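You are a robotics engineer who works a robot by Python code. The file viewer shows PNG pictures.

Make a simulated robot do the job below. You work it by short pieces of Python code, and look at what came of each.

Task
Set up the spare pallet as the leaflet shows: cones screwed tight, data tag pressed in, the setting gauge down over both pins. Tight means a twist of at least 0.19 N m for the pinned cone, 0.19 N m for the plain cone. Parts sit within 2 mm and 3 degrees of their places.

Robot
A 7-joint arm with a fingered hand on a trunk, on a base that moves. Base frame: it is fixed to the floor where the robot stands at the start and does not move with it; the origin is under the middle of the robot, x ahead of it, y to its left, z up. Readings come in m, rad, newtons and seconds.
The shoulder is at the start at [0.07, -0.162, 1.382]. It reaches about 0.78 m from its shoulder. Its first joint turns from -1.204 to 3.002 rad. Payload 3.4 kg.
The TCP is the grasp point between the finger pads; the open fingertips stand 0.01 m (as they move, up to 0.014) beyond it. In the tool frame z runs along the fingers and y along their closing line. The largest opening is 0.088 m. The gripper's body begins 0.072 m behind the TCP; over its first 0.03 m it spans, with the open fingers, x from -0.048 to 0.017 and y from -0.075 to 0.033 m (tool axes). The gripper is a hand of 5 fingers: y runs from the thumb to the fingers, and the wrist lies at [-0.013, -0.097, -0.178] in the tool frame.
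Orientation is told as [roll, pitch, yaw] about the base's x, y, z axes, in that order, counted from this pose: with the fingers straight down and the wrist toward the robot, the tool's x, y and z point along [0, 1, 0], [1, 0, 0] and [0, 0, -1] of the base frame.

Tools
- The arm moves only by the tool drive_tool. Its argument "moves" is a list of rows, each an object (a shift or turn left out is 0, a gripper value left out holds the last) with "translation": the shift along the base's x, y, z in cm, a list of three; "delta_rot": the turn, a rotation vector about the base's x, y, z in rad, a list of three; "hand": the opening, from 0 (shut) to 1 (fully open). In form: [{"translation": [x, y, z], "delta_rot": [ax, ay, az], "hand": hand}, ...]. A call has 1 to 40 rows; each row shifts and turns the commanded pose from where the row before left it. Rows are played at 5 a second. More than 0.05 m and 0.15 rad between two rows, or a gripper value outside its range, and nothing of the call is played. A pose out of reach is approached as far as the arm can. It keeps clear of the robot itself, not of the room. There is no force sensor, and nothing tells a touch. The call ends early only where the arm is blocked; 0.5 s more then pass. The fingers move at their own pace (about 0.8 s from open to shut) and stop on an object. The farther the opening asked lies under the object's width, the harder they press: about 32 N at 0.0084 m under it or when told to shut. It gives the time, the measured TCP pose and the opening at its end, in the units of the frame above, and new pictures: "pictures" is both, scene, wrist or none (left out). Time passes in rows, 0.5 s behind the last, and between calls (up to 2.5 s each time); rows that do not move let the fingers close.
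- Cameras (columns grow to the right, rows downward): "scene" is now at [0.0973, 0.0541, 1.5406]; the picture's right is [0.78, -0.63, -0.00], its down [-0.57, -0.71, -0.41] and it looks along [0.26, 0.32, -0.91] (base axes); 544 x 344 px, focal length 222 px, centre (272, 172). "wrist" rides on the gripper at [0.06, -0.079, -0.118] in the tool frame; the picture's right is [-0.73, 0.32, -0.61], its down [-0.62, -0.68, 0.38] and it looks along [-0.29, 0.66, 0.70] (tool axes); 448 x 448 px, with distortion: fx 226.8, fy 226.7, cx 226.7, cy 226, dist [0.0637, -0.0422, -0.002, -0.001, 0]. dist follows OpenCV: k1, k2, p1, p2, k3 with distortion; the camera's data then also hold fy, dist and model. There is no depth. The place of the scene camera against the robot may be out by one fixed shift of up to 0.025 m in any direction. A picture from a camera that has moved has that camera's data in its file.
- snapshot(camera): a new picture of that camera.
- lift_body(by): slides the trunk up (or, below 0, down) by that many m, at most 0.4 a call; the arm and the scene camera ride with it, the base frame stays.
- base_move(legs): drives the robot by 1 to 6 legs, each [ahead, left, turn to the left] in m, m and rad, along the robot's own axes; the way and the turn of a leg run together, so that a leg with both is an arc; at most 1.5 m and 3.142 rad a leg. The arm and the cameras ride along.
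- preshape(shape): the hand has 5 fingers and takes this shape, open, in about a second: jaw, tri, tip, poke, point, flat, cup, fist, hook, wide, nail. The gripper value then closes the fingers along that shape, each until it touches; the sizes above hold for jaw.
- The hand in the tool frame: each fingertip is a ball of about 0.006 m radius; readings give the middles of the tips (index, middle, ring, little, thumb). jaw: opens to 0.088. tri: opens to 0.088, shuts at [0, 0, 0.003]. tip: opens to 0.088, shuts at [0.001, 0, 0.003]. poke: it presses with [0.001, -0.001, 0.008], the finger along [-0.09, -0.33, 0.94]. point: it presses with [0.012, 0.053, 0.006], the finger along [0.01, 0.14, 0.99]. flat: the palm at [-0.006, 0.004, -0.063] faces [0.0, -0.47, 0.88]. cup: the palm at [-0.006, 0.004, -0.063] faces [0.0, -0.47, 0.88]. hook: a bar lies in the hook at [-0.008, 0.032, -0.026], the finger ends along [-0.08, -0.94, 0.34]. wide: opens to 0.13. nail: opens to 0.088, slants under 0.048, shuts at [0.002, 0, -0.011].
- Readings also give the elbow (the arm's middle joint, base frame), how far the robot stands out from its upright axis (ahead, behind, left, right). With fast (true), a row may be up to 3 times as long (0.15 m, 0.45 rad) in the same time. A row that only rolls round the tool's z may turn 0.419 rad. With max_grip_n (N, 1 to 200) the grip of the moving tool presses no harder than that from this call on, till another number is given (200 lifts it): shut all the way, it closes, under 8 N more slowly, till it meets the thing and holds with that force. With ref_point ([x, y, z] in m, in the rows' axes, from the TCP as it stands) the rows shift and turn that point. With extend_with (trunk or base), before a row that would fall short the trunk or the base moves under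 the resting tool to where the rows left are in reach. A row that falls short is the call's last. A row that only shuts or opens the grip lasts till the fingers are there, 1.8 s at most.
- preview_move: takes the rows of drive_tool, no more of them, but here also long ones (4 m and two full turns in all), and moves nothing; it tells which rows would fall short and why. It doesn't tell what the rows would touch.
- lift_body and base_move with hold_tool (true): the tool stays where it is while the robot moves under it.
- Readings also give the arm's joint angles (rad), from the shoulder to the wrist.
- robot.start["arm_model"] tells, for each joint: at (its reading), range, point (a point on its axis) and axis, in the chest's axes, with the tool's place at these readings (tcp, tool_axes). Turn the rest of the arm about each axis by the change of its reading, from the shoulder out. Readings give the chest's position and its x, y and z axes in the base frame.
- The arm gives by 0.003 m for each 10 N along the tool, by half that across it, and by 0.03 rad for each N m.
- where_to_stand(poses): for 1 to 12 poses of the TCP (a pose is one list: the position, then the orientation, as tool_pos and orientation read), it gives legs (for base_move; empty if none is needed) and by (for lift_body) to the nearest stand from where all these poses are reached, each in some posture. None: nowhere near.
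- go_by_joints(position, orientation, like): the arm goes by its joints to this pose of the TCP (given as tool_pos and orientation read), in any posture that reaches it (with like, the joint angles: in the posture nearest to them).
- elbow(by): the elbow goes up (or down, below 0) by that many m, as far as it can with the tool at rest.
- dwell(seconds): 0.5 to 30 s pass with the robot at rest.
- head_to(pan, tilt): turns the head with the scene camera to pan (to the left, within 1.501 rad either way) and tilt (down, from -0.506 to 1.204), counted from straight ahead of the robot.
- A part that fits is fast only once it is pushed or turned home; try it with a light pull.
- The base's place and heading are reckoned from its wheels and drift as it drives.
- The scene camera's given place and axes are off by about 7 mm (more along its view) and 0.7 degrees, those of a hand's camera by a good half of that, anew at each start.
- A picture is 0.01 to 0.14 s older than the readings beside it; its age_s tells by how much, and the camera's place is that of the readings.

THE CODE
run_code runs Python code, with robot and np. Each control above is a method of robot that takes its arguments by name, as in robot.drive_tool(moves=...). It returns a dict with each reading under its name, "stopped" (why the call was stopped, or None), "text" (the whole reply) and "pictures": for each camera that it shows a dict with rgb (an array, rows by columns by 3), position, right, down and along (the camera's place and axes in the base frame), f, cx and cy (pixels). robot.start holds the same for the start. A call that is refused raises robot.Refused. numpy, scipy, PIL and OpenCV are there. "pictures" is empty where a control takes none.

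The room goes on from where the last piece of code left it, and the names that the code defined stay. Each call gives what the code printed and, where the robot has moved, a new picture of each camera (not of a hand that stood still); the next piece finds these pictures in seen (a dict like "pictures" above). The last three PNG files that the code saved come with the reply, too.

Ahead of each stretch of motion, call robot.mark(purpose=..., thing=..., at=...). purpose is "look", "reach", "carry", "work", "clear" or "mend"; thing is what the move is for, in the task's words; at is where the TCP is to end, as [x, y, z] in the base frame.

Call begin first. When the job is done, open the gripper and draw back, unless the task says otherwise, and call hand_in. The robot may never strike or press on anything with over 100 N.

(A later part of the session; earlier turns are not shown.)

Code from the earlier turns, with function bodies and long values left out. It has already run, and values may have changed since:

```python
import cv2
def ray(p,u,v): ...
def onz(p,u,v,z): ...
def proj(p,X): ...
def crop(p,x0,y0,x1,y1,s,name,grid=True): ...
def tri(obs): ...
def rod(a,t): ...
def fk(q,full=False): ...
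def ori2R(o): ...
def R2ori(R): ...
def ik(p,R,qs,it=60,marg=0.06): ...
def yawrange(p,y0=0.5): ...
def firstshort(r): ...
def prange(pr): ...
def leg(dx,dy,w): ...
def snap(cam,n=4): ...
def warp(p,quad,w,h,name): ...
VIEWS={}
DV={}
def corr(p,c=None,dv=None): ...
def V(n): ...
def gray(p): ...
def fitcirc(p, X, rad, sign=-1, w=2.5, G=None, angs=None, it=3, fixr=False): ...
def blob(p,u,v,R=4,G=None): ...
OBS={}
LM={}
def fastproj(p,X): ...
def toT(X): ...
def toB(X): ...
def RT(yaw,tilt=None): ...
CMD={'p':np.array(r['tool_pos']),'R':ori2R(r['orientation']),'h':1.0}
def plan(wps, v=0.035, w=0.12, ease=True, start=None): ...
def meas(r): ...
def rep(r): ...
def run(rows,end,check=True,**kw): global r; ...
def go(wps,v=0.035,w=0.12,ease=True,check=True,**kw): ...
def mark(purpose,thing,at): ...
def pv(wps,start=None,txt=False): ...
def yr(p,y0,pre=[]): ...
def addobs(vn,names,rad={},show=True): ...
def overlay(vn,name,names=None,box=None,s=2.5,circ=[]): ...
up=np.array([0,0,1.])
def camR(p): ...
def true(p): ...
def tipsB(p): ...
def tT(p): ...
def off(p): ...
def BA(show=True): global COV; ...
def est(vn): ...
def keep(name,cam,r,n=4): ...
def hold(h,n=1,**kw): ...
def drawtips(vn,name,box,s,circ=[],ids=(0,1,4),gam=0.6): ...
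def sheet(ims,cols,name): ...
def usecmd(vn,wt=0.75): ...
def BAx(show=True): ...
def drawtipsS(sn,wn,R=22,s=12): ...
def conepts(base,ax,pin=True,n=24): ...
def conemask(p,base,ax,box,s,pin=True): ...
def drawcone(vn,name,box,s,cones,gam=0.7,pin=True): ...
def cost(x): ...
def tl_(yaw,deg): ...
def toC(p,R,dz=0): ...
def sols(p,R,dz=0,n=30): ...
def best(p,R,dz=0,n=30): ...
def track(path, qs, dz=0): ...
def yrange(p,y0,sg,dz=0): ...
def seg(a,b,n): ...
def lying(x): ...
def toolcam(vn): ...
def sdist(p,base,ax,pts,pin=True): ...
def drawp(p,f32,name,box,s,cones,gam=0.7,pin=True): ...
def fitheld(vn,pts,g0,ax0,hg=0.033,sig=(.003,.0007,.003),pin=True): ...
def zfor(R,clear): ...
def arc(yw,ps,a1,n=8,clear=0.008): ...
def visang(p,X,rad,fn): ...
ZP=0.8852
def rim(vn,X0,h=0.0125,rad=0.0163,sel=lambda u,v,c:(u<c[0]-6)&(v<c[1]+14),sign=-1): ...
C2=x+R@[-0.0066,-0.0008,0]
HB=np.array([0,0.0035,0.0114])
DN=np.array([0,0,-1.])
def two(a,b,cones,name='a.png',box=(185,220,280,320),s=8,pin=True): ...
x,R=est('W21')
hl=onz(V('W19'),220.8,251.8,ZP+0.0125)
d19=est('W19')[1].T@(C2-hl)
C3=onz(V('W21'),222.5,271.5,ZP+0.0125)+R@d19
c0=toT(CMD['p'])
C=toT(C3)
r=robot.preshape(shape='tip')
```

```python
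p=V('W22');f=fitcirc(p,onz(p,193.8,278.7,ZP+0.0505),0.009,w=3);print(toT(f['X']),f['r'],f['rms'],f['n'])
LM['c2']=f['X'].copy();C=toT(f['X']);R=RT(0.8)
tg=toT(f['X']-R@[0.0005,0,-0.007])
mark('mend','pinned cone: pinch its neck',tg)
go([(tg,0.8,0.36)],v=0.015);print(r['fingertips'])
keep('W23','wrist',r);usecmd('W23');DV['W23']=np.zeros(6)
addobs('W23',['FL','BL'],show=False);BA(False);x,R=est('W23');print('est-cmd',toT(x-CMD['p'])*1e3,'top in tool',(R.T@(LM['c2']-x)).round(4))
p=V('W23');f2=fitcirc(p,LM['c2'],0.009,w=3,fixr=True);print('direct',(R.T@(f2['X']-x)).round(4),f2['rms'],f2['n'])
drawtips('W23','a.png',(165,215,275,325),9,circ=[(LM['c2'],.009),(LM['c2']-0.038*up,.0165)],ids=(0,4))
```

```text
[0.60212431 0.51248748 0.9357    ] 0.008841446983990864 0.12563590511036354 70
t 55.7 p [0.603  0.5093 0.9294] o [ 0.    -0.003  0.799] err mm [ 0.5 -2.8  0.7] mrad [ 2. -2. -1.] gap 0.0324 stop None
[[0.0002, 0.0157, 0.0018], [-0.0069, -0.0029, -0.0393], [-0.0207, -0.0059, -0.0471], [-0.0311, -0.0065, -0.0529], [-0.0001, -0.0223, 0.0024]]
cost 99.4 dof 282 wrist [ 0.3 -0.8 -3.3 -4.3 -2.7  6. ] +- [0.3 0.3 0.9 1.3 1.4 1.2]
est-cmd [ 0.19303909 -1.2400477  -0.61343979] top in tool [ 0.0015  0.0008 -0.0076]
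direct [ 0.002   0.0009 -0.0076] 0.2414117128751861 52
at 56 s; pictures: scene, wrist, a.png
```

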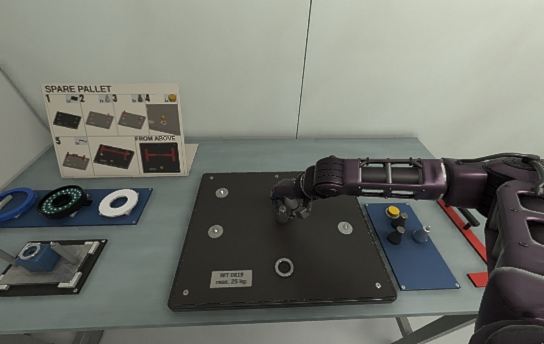

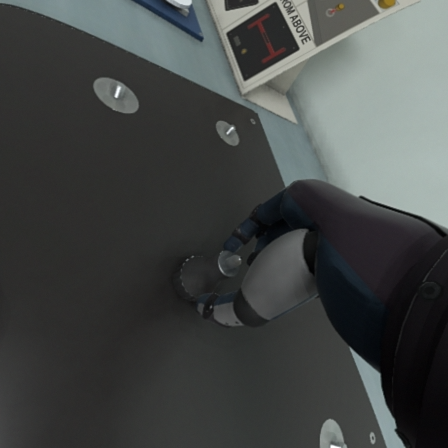

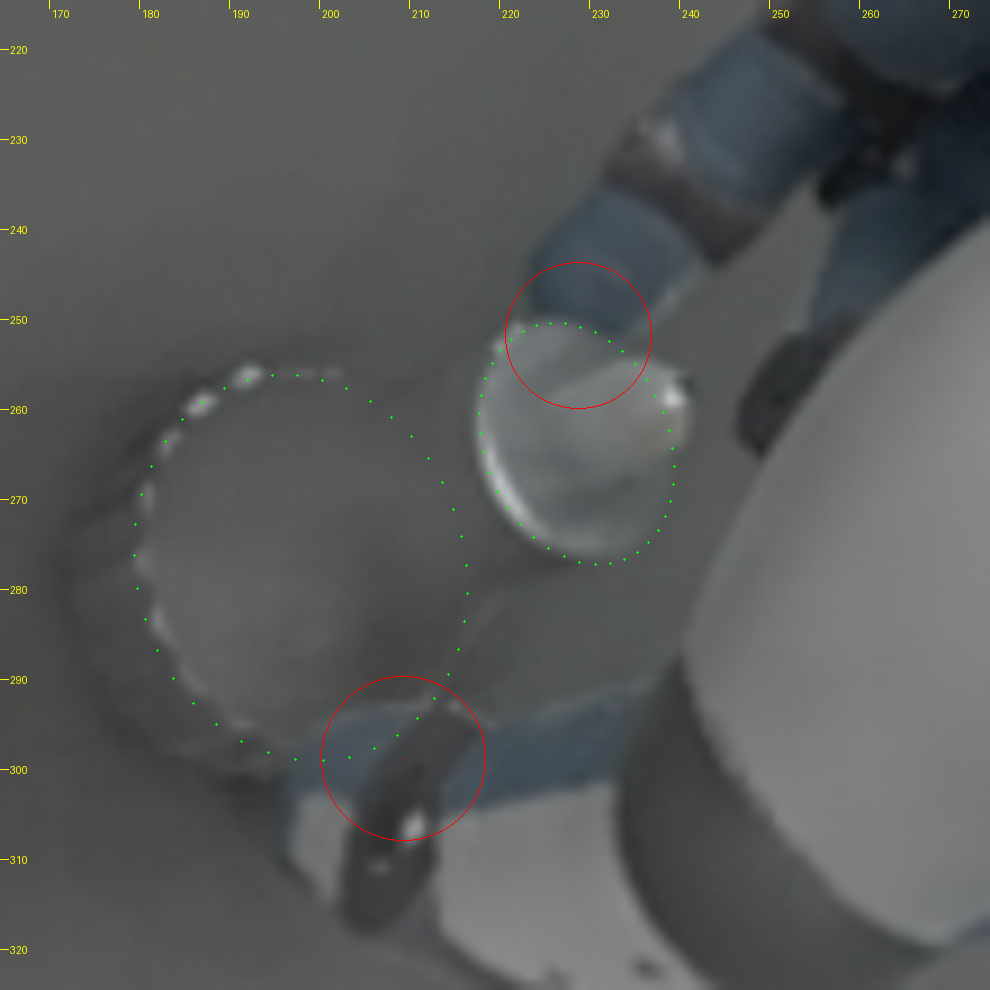

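```python
tg=toT(CMD['p']+R@[0.0014,0.0,0.0])
rows,end=plan([(tg,0.8,0.33)])
run(rows+[{'hand':0.33},{'hand':0.0}],{**end,'h':0.0},max_grip_n=7);print(r['fingertips'])
run([{'hand':0.0}],{},check=False,max_grip_n=12);print(r['fingertips'])
keep('W24','wrist',r);usecmd('W24');DV['W24']=np.zeros(6)
addobs('W24',['FL','BL'],show=False);BA(False);x,R=est('W24');print('est-cmd',toT(x-CMD['p'])*1e3,'top in tool',(R.T@(LM['c2']-x)).round(4))
p=V('W24');f2=fitcirc(p,LM['c2'],0.009,w=3,fixr=True);print('direct',(R.T@(f2['X']-x)).round(4),f2['rms'],f2['n'])
drawtips('W24','a.png',(165,215,275,325),9,circ=[(LM['c2'],.009),(LM['c2']-0.038*up,.0165)],ids=(0,4))
```

```text
t 57.7 p [0.601  0.5121 0.9288] o [ 0.002 -0.003  0.799] err mm [-0.4 -1.   0.1] mrad [ 4. -1. -1.] gap 0.0127 stop None
[[0.0003, 0.011, 0.0028], [-0.0074, -0.0029, -0.0446], [-0.0208, -0.0061, -0.0507], [-0.0299, -0.0072, -0.0536], [0.0003, -0.015, 0.0023]]
t 58.4 p [0.6011 0.5124 0.9287] o [ 0.002 -0.003  0.799] err mm [-0.3 -0.7  0. ] mrad [ 4. -1. -1.] gap 0.0123 stop None
[[0.0003, 0.011, 0.0028], [-0.007, -0.0023, -0.0481], [-0.0208, -0.0041, -0.0536], [-0.0309, -0.0052, -0.0587], [0.0, -0.0135, 0.0034]]
cost 100.6 dof 286 wrist [ 0.3 -0.8 -3.4 -4.3 -2.8  5.9] +- [0.3 0.3 0.9 1.3 1.4 1.2]
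est-cmd [ 0.35164981 -0.87479925 -0.47500102] top in tool [-0.      0.0004 -0.0075]
direct [ 0.0011 -0.0005 -0.0075] 0.25433712786195606 59
at 58 s; pictures: scene, wrist, a.png
```

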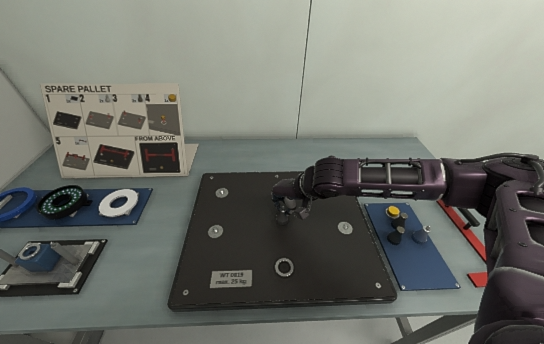

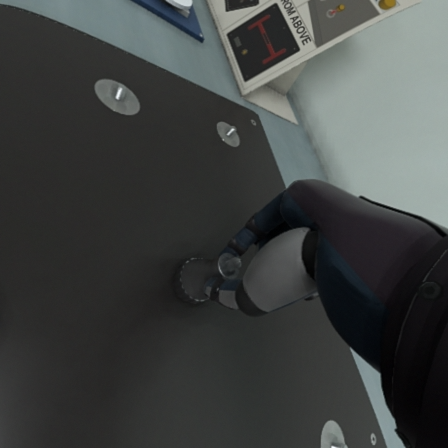

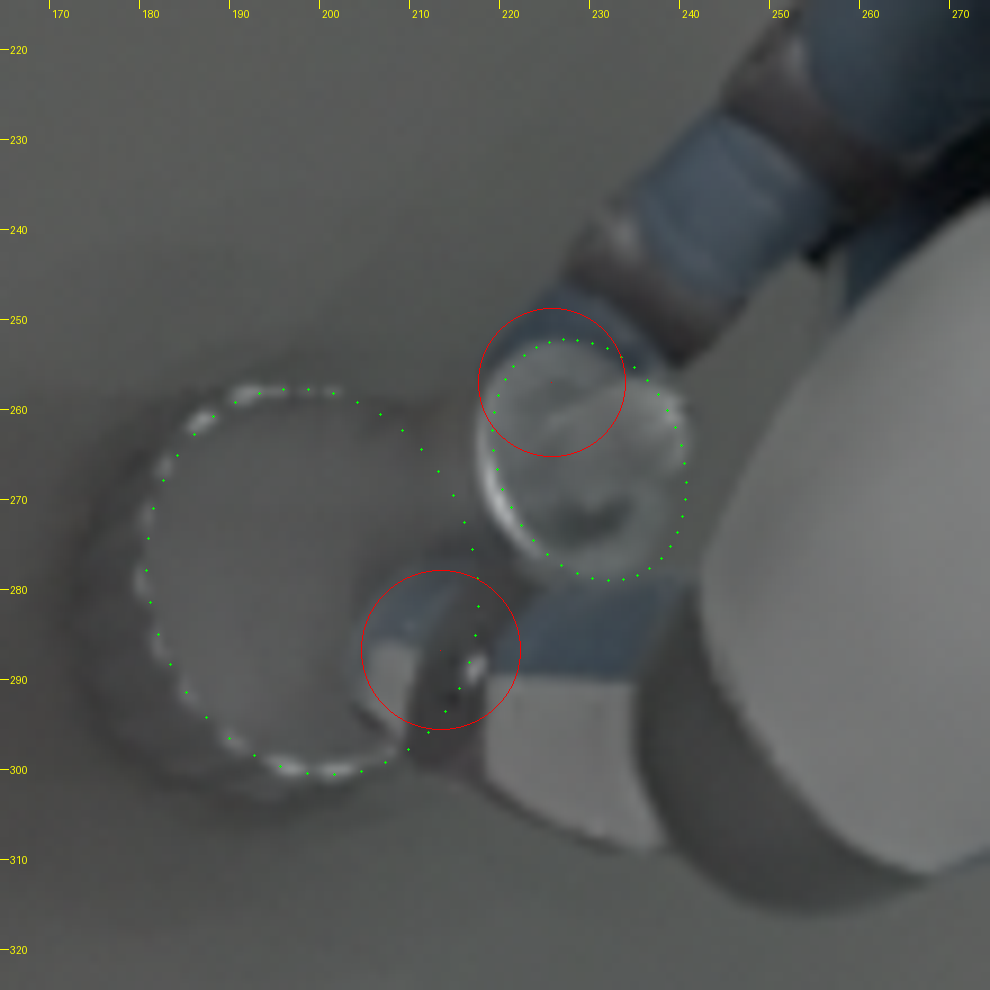

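```python
c0=toT(CMD['p'])
mark('carry','pinned cone to the front-left stud',toT(LM['FL'])+[0,0,0.058])
go([(c0+[0,0.003,0.007],0.82,None),(c0+[-0.012,0.075,0.009],1.3,None)],v=0.02,w=0.12);print(r['fingertips'])
keep('W25','wrist',r);usecmd('W25');DV['W25']=np.zeros(6)
HB=np.array([0.0005,0.0,0.043]);two('W24','W25',[(HB,DN)],box=(160,230,260,320))
```

```text
t 60.3 p [0.5896 0.5875 0.9361] o [ 0.000e+00 -1.000e-03  1.299e+00] err mm [ 0.2 -0.6 -1.6] mrad [ 1. -0. -1.] gap 0.0116 stop None
[[0.0003, 0.011, 0.0028], [-0.0069, -0.0024, -0.0495], [-0.0214, -0.0031, -0.055], [-0.0309, -0.0052, -0.0587], [-0.0002, -0.0132, 0.0024]]
at 60 s; pictures: scene, wrist, a.png
```

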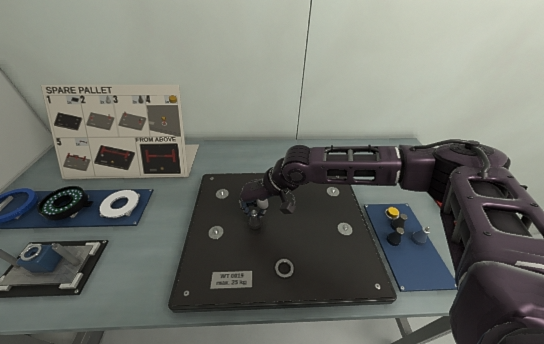

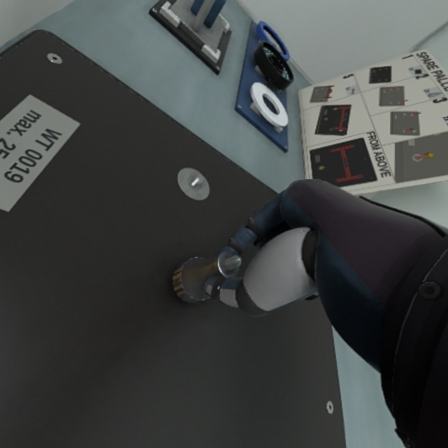

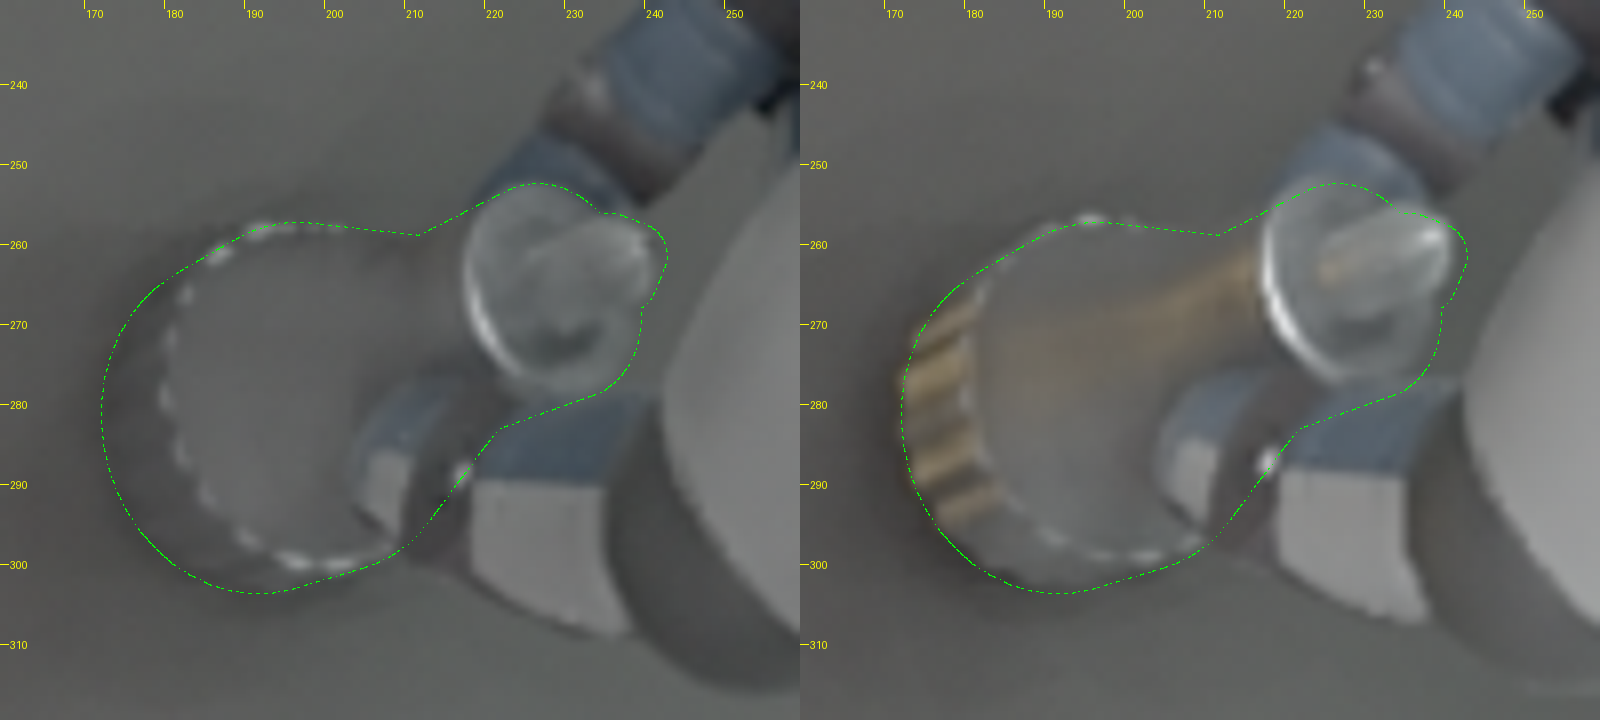

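```python
addobs('W25',['FL','sFL','sBM']);BA(False);x,R=est('W25');e=toT(x-CMD['p']);print('est-cmd',e*1e3,toT(LM['FL']))
ZP=toT(LM['FL'])[2];HB=np.array([0.0007,0.0006,0.043])
Y0=2.1;FL=toT(LM['FL']);tg=toT(LM['FL']+0.016*up-RT(Y0)@HB)
print(pv([(tg,Y0),(tg-[0,0,0.012],Y0),(tg-[0,0,0.014],0.5),(tg-[0,0,0.016],-1.0)],txt=True)[1][:200])
c0=toT(CMD['p'])
go([((c0+tg)/2+[0,0,0.005],1.7,None),(tg,Y0,None)],v=0.025,w=0.13);print(r['fingertips'],r['joint angles'])
keep('W26','wrist',r);usecmd('W26');DV['W26']=np.zeros(6)
overlay('W26','b.png',names=['sFL','FL','BL','sBL','sock'])
drawp(toolcam('W26'),VIEWS['W26']['f32'],'a.png',(145,230,255,330),9,[(HB,DN)],gam=.6)
```

```text
W25 FL [193.3 185.1] -> [193.81 183.31] r 0.0193 0.09 72
W25 sFL [52.5 59.8] -> [53.99 58.02]
W25 sBM [329.2 407.4] -> [329.57 406.96]
cost 109.3 dof 292 wrist [ 0.5 -0.8 -4.1 -4.2 -4.   6. ] +- [0.3 0.3 0.8 1.2 1.3 1.1]
est-cmd [ 0.69244847 -0.72314405 -1.20014372] [0.57253102 0.69124022 0.88621098]
every row is in reach
fingertips at the last pose, as now bent (base frame): [[0.296, 0.845, 0.926], [0.281, 0.846, 0.978], [0.271, 0.836, 0.984], [0.264, 0.828, 0.988], [0.276, 0.858, 0.927]]
t 62.4 p [0.5751 0.6896 0.9437] o [-0.004  0.     2.096] err mm [ 1.6 -1.5 -1.5] mrad [ 2. -3. -4.] gap 0.012 stop None
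[[-0.0002, 0.0105, 0.003], [-0.0069, -0.0024, -0.0495], [-0.0214, -0.0031, -0.055], [-0.0309, -0.0052, -0.0587], [0.0007, -0.0129, 0.0012]] [1.297, 0.567, -1.497, 1.405, 1.906, -1.08, -1.051]
at 62 s; pictures: scene, wrist, b.png, a.png
```

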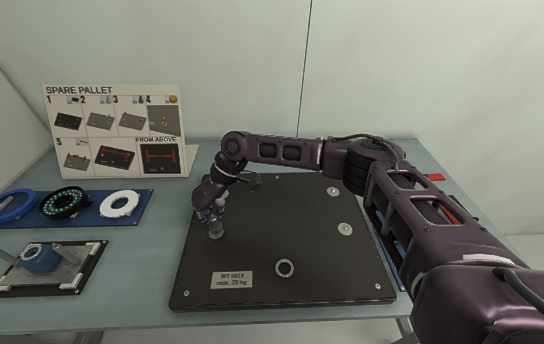

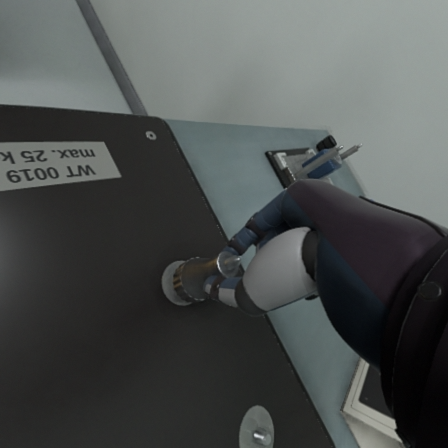

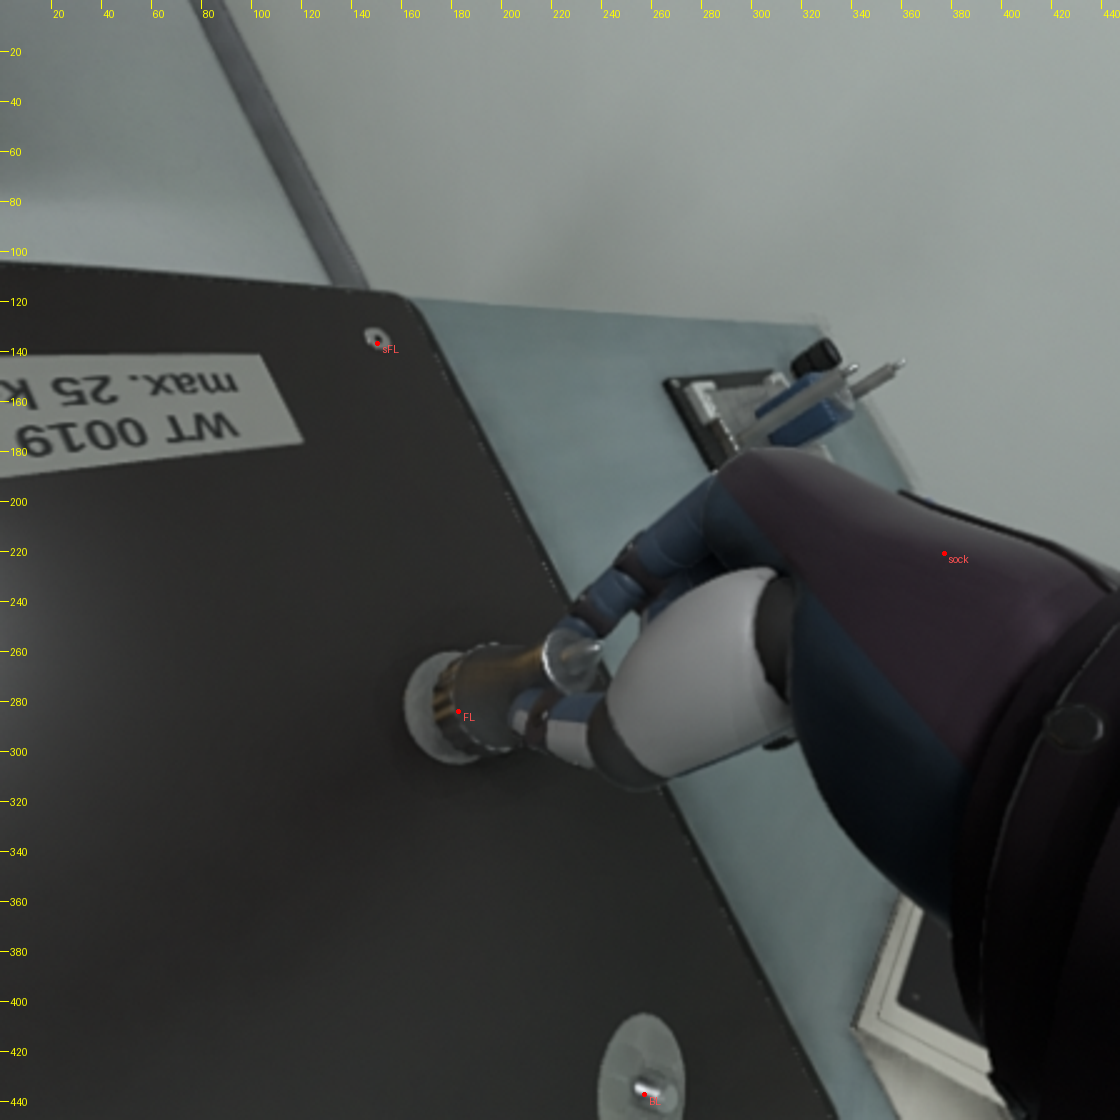

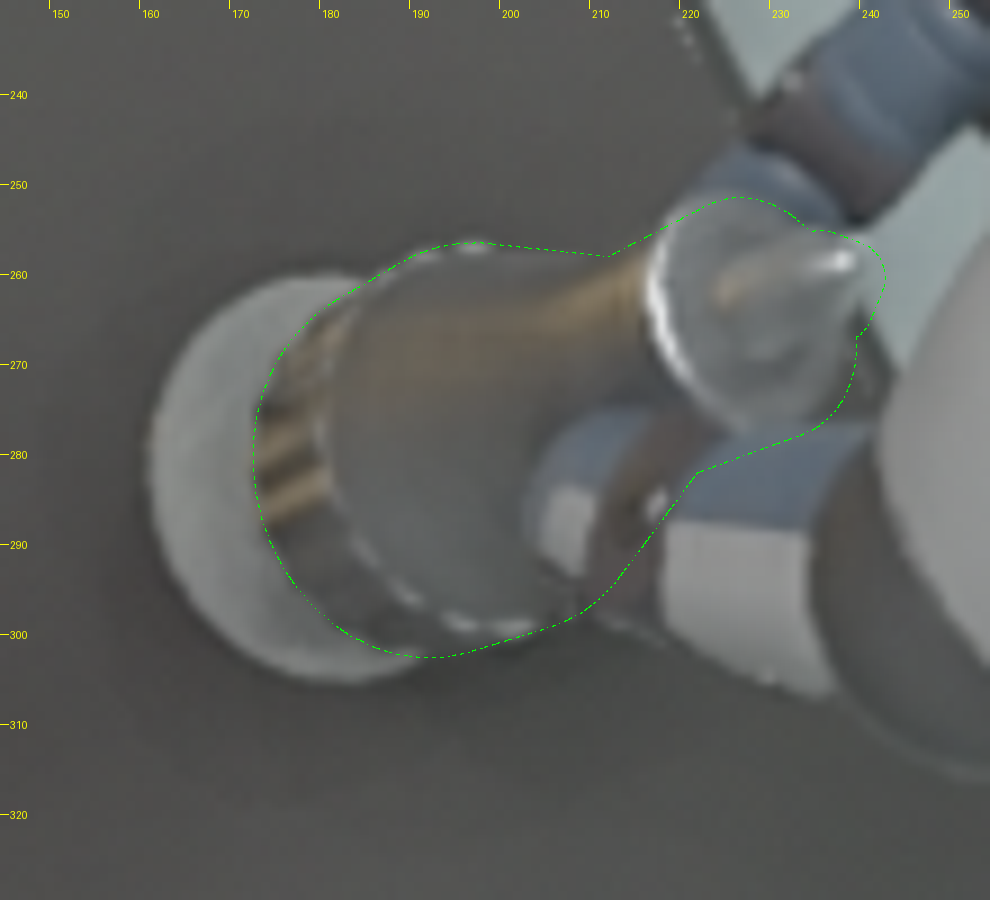

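```python
def discobs(vn,k,base=None,sig=0.2):
    # fit the free part of a stud's disc; base = cone foot (world) that hides the rest
    p=V(vn);X=LM[k]
    def fn(u,v):
        pts=np.stack([u,v],1);ok=u<proj(p,X)[0][0]+8
        if base is not None:ok&=sdist(p,base,up,pts)<-2
        return ok
    f=fitcirc(p,X,0.0192,w=3,fixr=True,angs=visang(p,X,0.0192,fn));OBS[vn,k]=(f['uv'],sig);return f
def footfit(vn,base,k):
    p=V(vn);H=cv2.convexHull(proj(p,LM[k]+0.0192*np.stack([np.cos(np.arange(0,6.28,.05)),np.sin(np.arange(0,6.28,.05)),np.zeros(126)],1)).astype(np.float32))
    c=proj(p,base)[0];dz=proj(p,base-0.01*up)[0]-c;dz/=np.linalg.norm(dz)
    def fn(u,v):return np.array([cv2.pointPolygonTest(H,(float(a),float(b)),True)>1.5 and ((np.array([a,b])-c)@dz)>2 for a,b in zip(u,v)])
    return fitcirc(p,base,0.0168,sign=1,w=2.5,fixr=True,angs=visang(p,base,0.0168,fn))
x,R=est('W26');f=discobs('W26','FL',x+R@HB);print(f['rms'],f['n']);addobs('W26',['sFL','BL']);BA(False)
ZP=LM['FL'][2];x24,R24=est('W24');HBz=x24[2]-ZP
p=V('W24');f2=fitcirc(p,np.r_[LM['c2'][:2],ZP+0.0505],0.009,w=3,fixr=True);print('top in tool at pick',R24.T@(f2['X']-x24),'HBz',HBz)
x,R=est('W26');print('est-cmd',toT(x-CMD['p'])*1e3,'FL',toT(LM['FL']))
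b=x+R@np.r_[HB[:2],HBz];f=footfit('W26',b,'FL');print('foot in tool',R.T@(f['X']-x),f['rms'],f['n'],'foot-stud mm',toT(f['X']-LM['FL'])*1e3)
p=V('W26');f2=fitcirc(p,f['X']+0.0505*up,0.009,w=3,fixr=True);print('top-stud',toT(f2['X']-LM['FL'])*1e3)
keep('S26','scene',r);addobs('S26',['BL','BR','FR','sBL','sFL','sFR'],show=False);BA(False)
drawcone('S26','a.png',(195,205,240,250),20,[(f['X'],up)],gam=.6)
```

```text
0.06243827287979194 48
W26 sFL [150.7 136.8] -> [150.41 134.95]
W26 BL [257.2 437.5] -> [256.97 434.92] r 0.0192 0.02 44
cost 112.8 dof 298 wrist [ 0.5 -0.8 -4.9 -3.8 -4.2  5.8] +- [0.3 0.3 0.6 1.2 1.2 1.1]
top in tool at pick [ 0.00181349 -0.00189211 -0.00917076] HBz 0.04133432635572998
est-cmd [ 1.37286074 -0.3264253  -1.02670168] FL [0.57168586 0.69091598 0.88702401]
foot in tool [ 0.00128078 -0.00047593  0.04133393] 0.24349503323376967 35 foot-stud mm [ 2.36069579 -1.20508573 15.82386599]
top-stud [ 1.22688325 -2.86232221 66.32386599]
cost 153.5 dof 310 wrist [ 0.5 -0.8 -4.9 -3.8 -4.2  5.7] +- [0.3 0.3 0.6 1.2 1.2 1.1]
at 62 s; pictures: a.png
```

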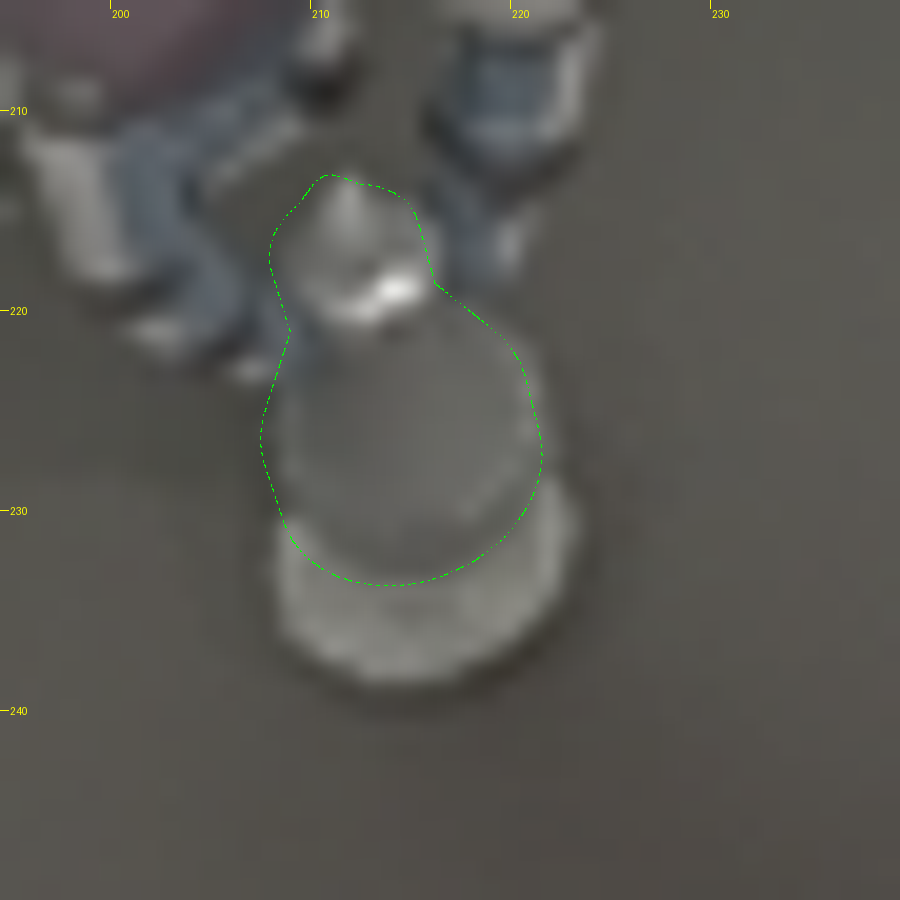

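```python
def prune(thr=5):
    n=0
    for (v,k),(uv,s) in list(OBS.items()):
        e=np.abs(proj(V(v),LM[k])[0]-uv).max()
        if e/s>thr:print('drop',v,k,round(e,2));del OBS[v,k];n+=1
    if n:BA(False)
prune(4)
c0=toT(CMD['p']);tg=c0+[-0.0023,0.0019,0]
mark('work','pinned cone onto the front-left stud',tg-[0,0,0.009])
go([(tg-[0,0,0.002],Y0,None),(tg-[0,0,0.009],Y0,None)],v=0.003);print(r['fingertips'])
keep('W27','wrist',r);usecmd('W27',0.5);DV['W27']=np.zeros(6);VIEWS['W27']['sig']=1
x,R=est('W27');discobs('W27','FL',x+R@[0.0017,-0.001,HBz]);addobs('W27',['sFL','BL'],show=False);BA(False);x,R=est('W27');print('est-cmd',toT(x-CMD['p'])*1e3)
HB=np.array([0.0017,-0.001,HBz]);print('foot-stud',toT(x+R@HB-LM['FL'])*1e3)
two('W26','W27',[(HB,DN)],box=(155,230,255,320))
```

```text
drop S26 sBL 2.45
cost 122.2 dof 308 wrist [ 0.5 -0.8 -4.9 -3.8 -4.2  5.8] +- [0.3 0.3 0.6 1.2 1.2 1.1]
t 63.7 p [0.572  0.6926 0.9355] o [-3.000e-03 -1.000e-03  2.095e+00] err mm [ 0.9 -0.4 -0.7] mrad [ 2. -2. -5.] gap 0.012 stop None
[[-0.0002, 0.0105, 0.003], [-0.0069, -0.0024, -0.0495], [-0.0214, -0.0031, -0.055], [-0.0309, -0.0052, -0.0587], [0.0007, -0.0129, 0.0023]]
cost 123.5 dof 314 wrist [ 0.5 -0.7 -5.  -3.7 -4.3  5.8] +- [0.3 0.3 0.6 1.2 1.2 1. ]
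est-cmd [ 1.17835181  0.08373911 -0.96982194]
foot-stud [-0.164942    0.59072095  6.79746476]
at 64 s; pictures: scene, wrist, a.png
```

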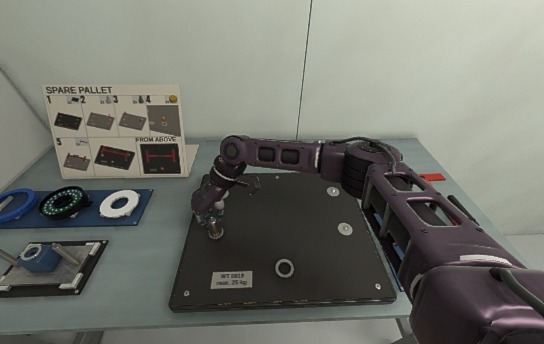

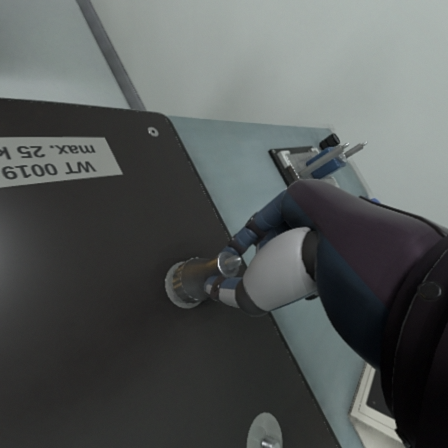

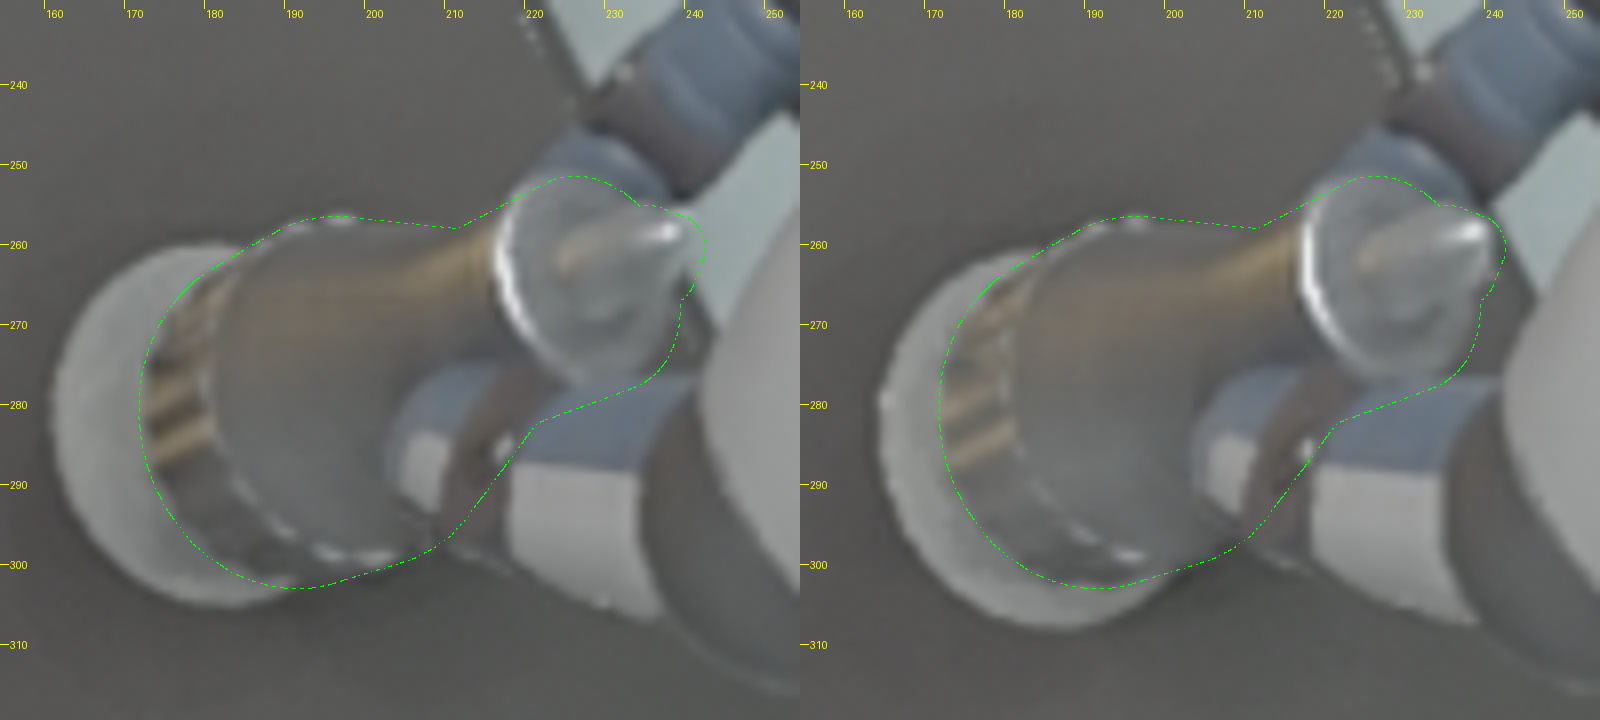

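```python
def look(vn,k,others,wt=0.5,hb=None):
    keep(vn,'wrist',r);usecmd(vn,wt);DV[vn]=np.zeros(6);VIEWS[vn]['sig']=1
    x,R=est(vn);hb=HB if hb is None else hb
    discobs(vn,k,x+R@hb);addobs(vn,others,show=False);BA(False);x,R=est(vn)
    p=V(vn);f=fitcirc(p,x+R@hb+0.0505*up,0.009,w=3,fixr=True)
    # height of the top if it lies on the stud's axis
    zs=np.arange(0.045,0.07,0.00002);d=np.linalg.norm(proj(p,LM[k]+zs[:,None]*up)-f['uv'],axis=1)
    print('est-cmd',(toT(x-CMD['p'])*1e3).round(1),'foot-stud(hand)',(toT(x+R@hb-LM[k])*1e3).round(1),'top uv',f['uv'].round(2),'gap if on axis',round((zs[d.argmin()]-0.0505)*1e3,2),'miss px',d.min().round(2))
c0=toT(CMD['p'])
go([(c0+[0,-0.0003,-0.0035],Y0,None)],v=0.002);print(r['fingertips'])
look('W28','FL',['sFL','BL'])
two('W27','W28',[(HB,DN)],box=(155,230,255,320))
```

```text
t 64.4 p [0.5726 0.6925 0.9342] o [-3.000e-03 -1.000e-03  2.094e+00] err mm [ 1.5 -0.2  1.5] mrad [ 2. -2. -6.] gap 0.0123 stop None
[[0.0011, 0.0094, 0.0027], [-0.0069, -0.0024, -0.0495], [-0.0214, -0.0031, -0.055], [-0.0309, -0.0052, -0.0587], [0.0004, -0.015, 0.0013]]
cost 124.3 dof 320 wrist [ 0.5 -0.7 -5.  -3.6 -4.3  5.8] +- [0.3 0.3 0.5 1.1 1.2 1. ]
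est-cmd [1.6 0.1 0.7] foot-stud(hand) [0.3 0.4 4.9] top uv [228.4  265.02] gap if on axis 4.0 miss px 0.38
at 64 s; pictures: scene, wrist, a.png
```

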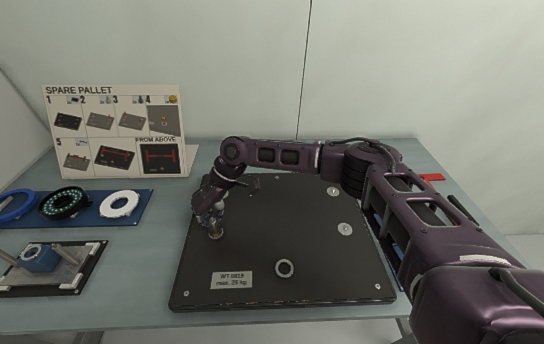

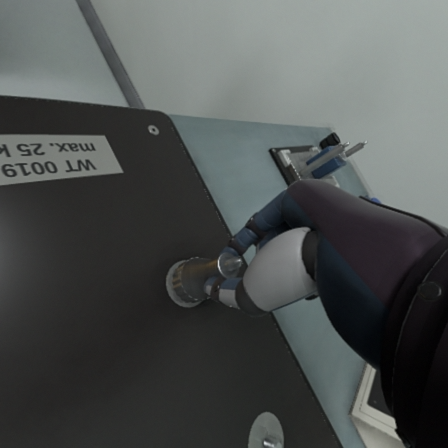

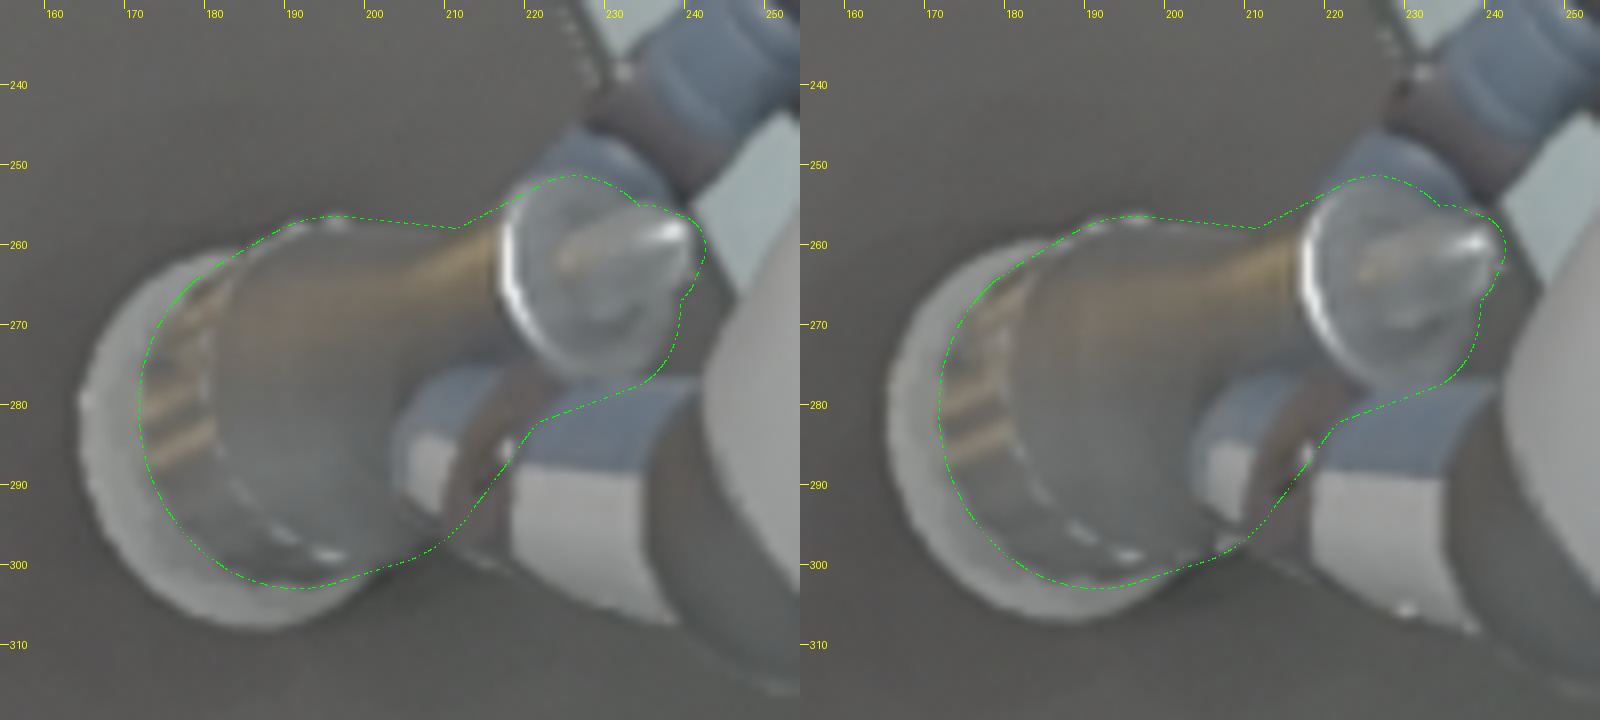

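```python
FL=toT(LM['FL']);c0=toT(CMD['p'])
def onaxis(k,yaw,z,hxy,bias=(0,0)):
    p=toT(LM[k]-RT(yaw)@np.r_[hxy[:2],0]);return np.r_[p[:2]-bias,z]
ys=np.linspace(Y0,-0.95,9)
d0=c0-onaxis('FL',Y0,c0[2],HB);print(d0*1e3)
w=[(onaxis('FL',y,c0[2]-0.0007*i/8,HB)+d0*(1-0.6*i/8),y,None) for i,y in enumerate(ys)][1:]
mark('work','screw the pinned cone on the front-left stud',w[-1][0])
go(w,w=0.14);print(r['fingertips'],r['joint angles'])
keep('W29','wrist',r);usecmd('W29',0.5);DV['W29']=np.zeros(6)
overlay('W29','b.png',names=['sFL','FL','BL','sBL','sock','FR','BR','sBM','sBR','sFR'])
two('W28','W29',[(HB,DN)],box=(155,230,255,320))
```

```text
[-1.41789136  0.10086081  0.        ]
t 69.7 p [0.5695 0.688  0.9331] o [ 0.004 -0.004 -0.951] err mm [-0.7 -1.1  1.1] mrad [-1. -6. -1.] gap 0.0125 stop None
[[0.0, 0.011, 0.0028], [-0.0069, -0.0024, -0.0495], [-0.0214, -0.0031, -0.055], [-0.0309, -0.0052, -0.0587], [0.001, -0.0128, 0.0018]] [1.787, -0.047, -2.36, 1.461, 1.639, -1.414, 2.738]
at 70 s; pictures: scene, wrist, b.png, a.png
```

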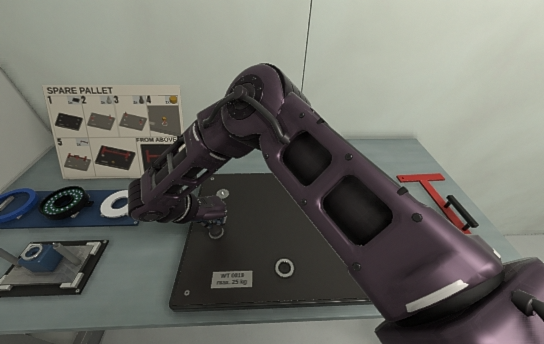

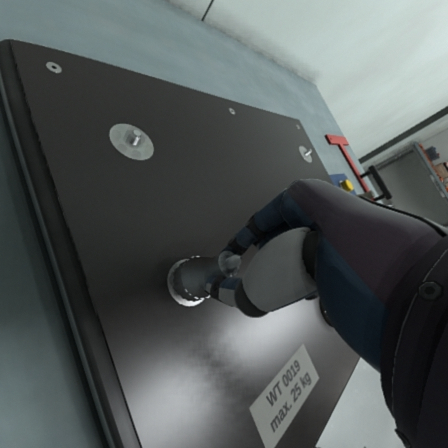

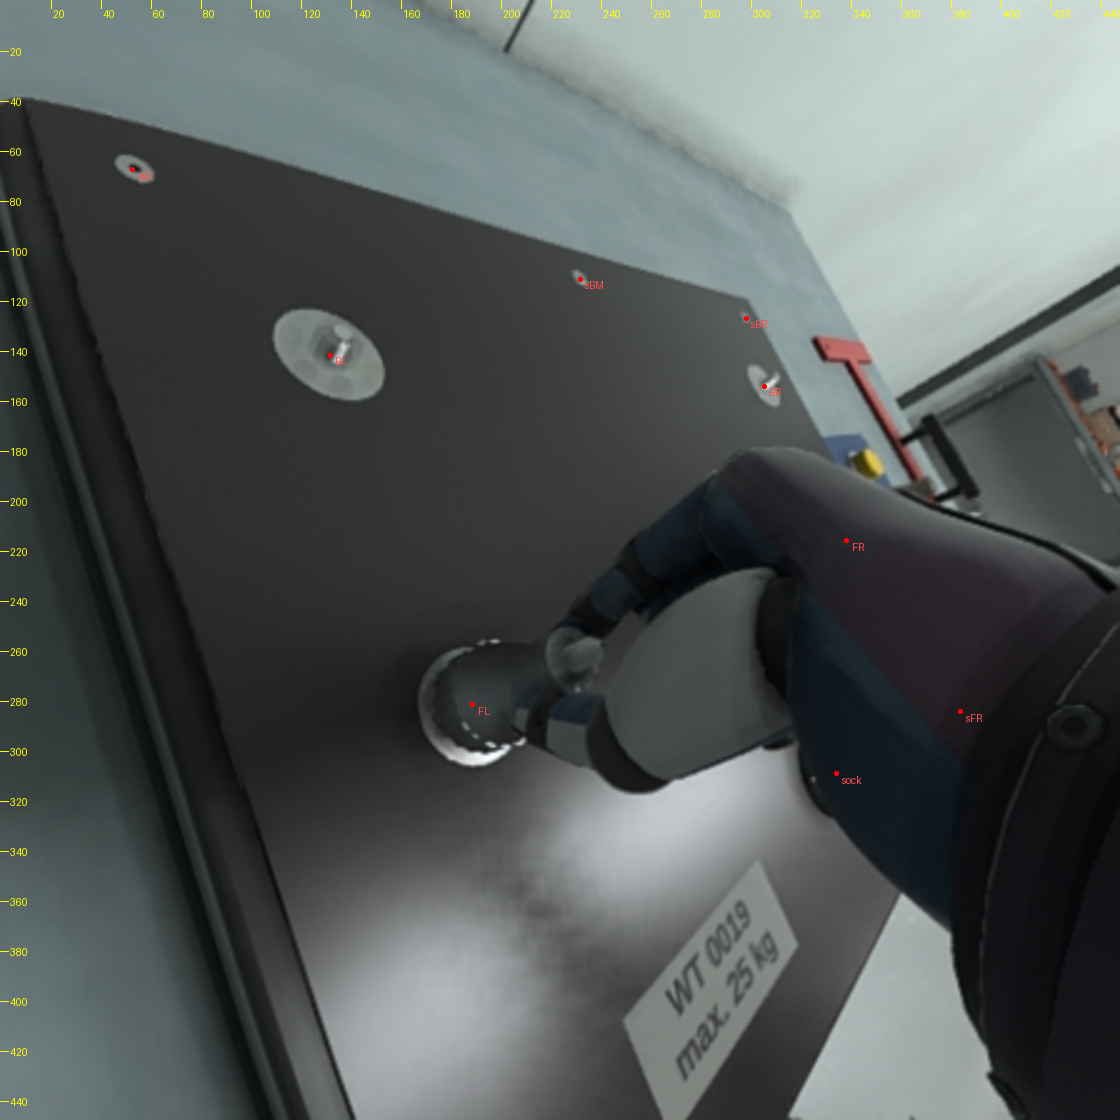

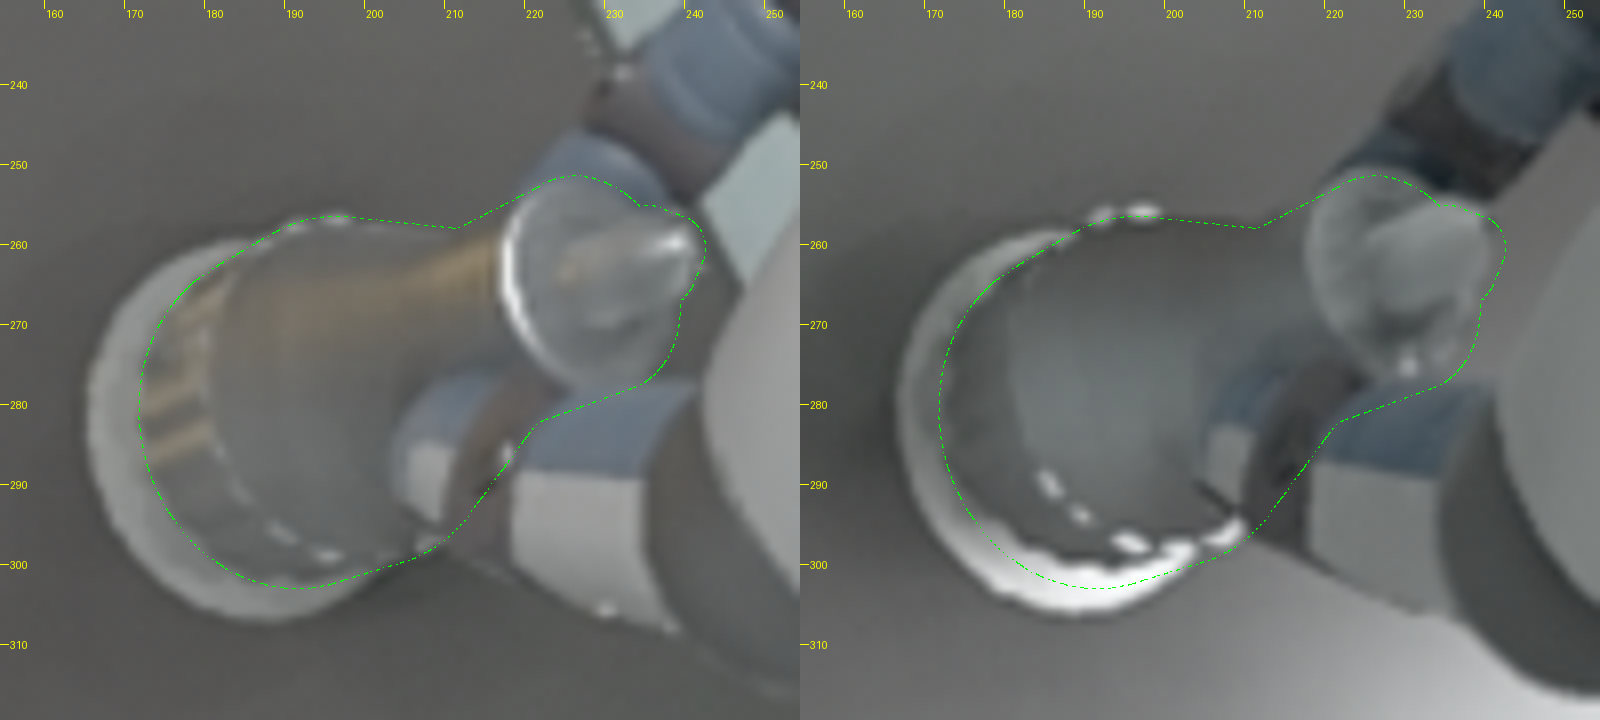

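```python
def gapof(vn,k,others,hb=None,add=True):
    x,R=est(vn)
    if add:
        discobs(vn,k,x+R@(HB if hb is None else hb));addobs(vn,others,show=False);BA(False);x,R=est(vn)
    p=V(vn);g=x[2]-HBz-LM[k][2]
    f=fitcirc(p,LM[k]+(0.0505+max(g,0))*up,0.009,w=3,fixr=True)
    zs=np.arange(0.045,0.07,0.00002);d=np.linalg.norm(proj(p,LM[k]+zs[:,None]*up)-f['uv'],axis=1)
    print(vn,'est-cmd',(toT(x-VIEWS[vn]['cmd'])*1e3).round(1),'hand gap',round(g*1e3,2),'stud in tool',(R.T@(LM[k]-x)*1e3).round(1),'top gap',round((zs[d.argmin()]-0.0505)*1e3,2),'miss px',d.min().round(2))
VIEWS['W29']['sig']=1
gapof('W29','FL',['BL','sBL','sBM','BR']);prune(4)
for v in('W27','W28','W29'):gapof(v,'FL',[],add=False)
print({k:toT(LM[k]).round(4) for k in('FL','BL','FR','BR','p2','k1','k2')})
```

```text
cost 127.2 dof 330 wrist [ 0.4 -0.8 -5.1 -3.9 -3.8  5.7] +- [0.2 0.2 0.5 1.1 1.1 1. ]
W29 est-cmd [-0.5  0.4  0.6] hand gap 4.05 stud in tool [ 2.  -0.1 45.4] top gap 3.46 miss px 0.35
W27 est-cmd [ 1.1  0.  -1. ] hand gap 6.62 stud in tool [ 1.9 -1.7 47.9] top gap 6.34 miss px 1.75
W28 est-cmd [1.5 0.1 0.7] hand gap 4.79 stud in tool [ 2.3 -1.3 46.1] top gap 3.94 miss px 0.35
W29 est-cmd [-0.5  0.4  0.6] hand gap 4.05 stud in tool [ 2.  -0.1 45.4] top gap 3.46 miss px 0.35
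{'FL': array([0.5715, 0.6907, 0.8872]), 'BL': array([0.7067, 0.6891, 0.8873]), 'FR': array([0.5672, 0.344 , 0.8872]), 'BR': array([0.7025, 0.3426, 0.8872]), 'p2': array([0.5369, 0.1483, 0.9164]), 'k1': array([0.538 , 0.2161, 0.9165]), 'k2': array([0.5799, 0.1857, 0.9163])}
at 70 s; pictures: none, as the robot has not moved
```

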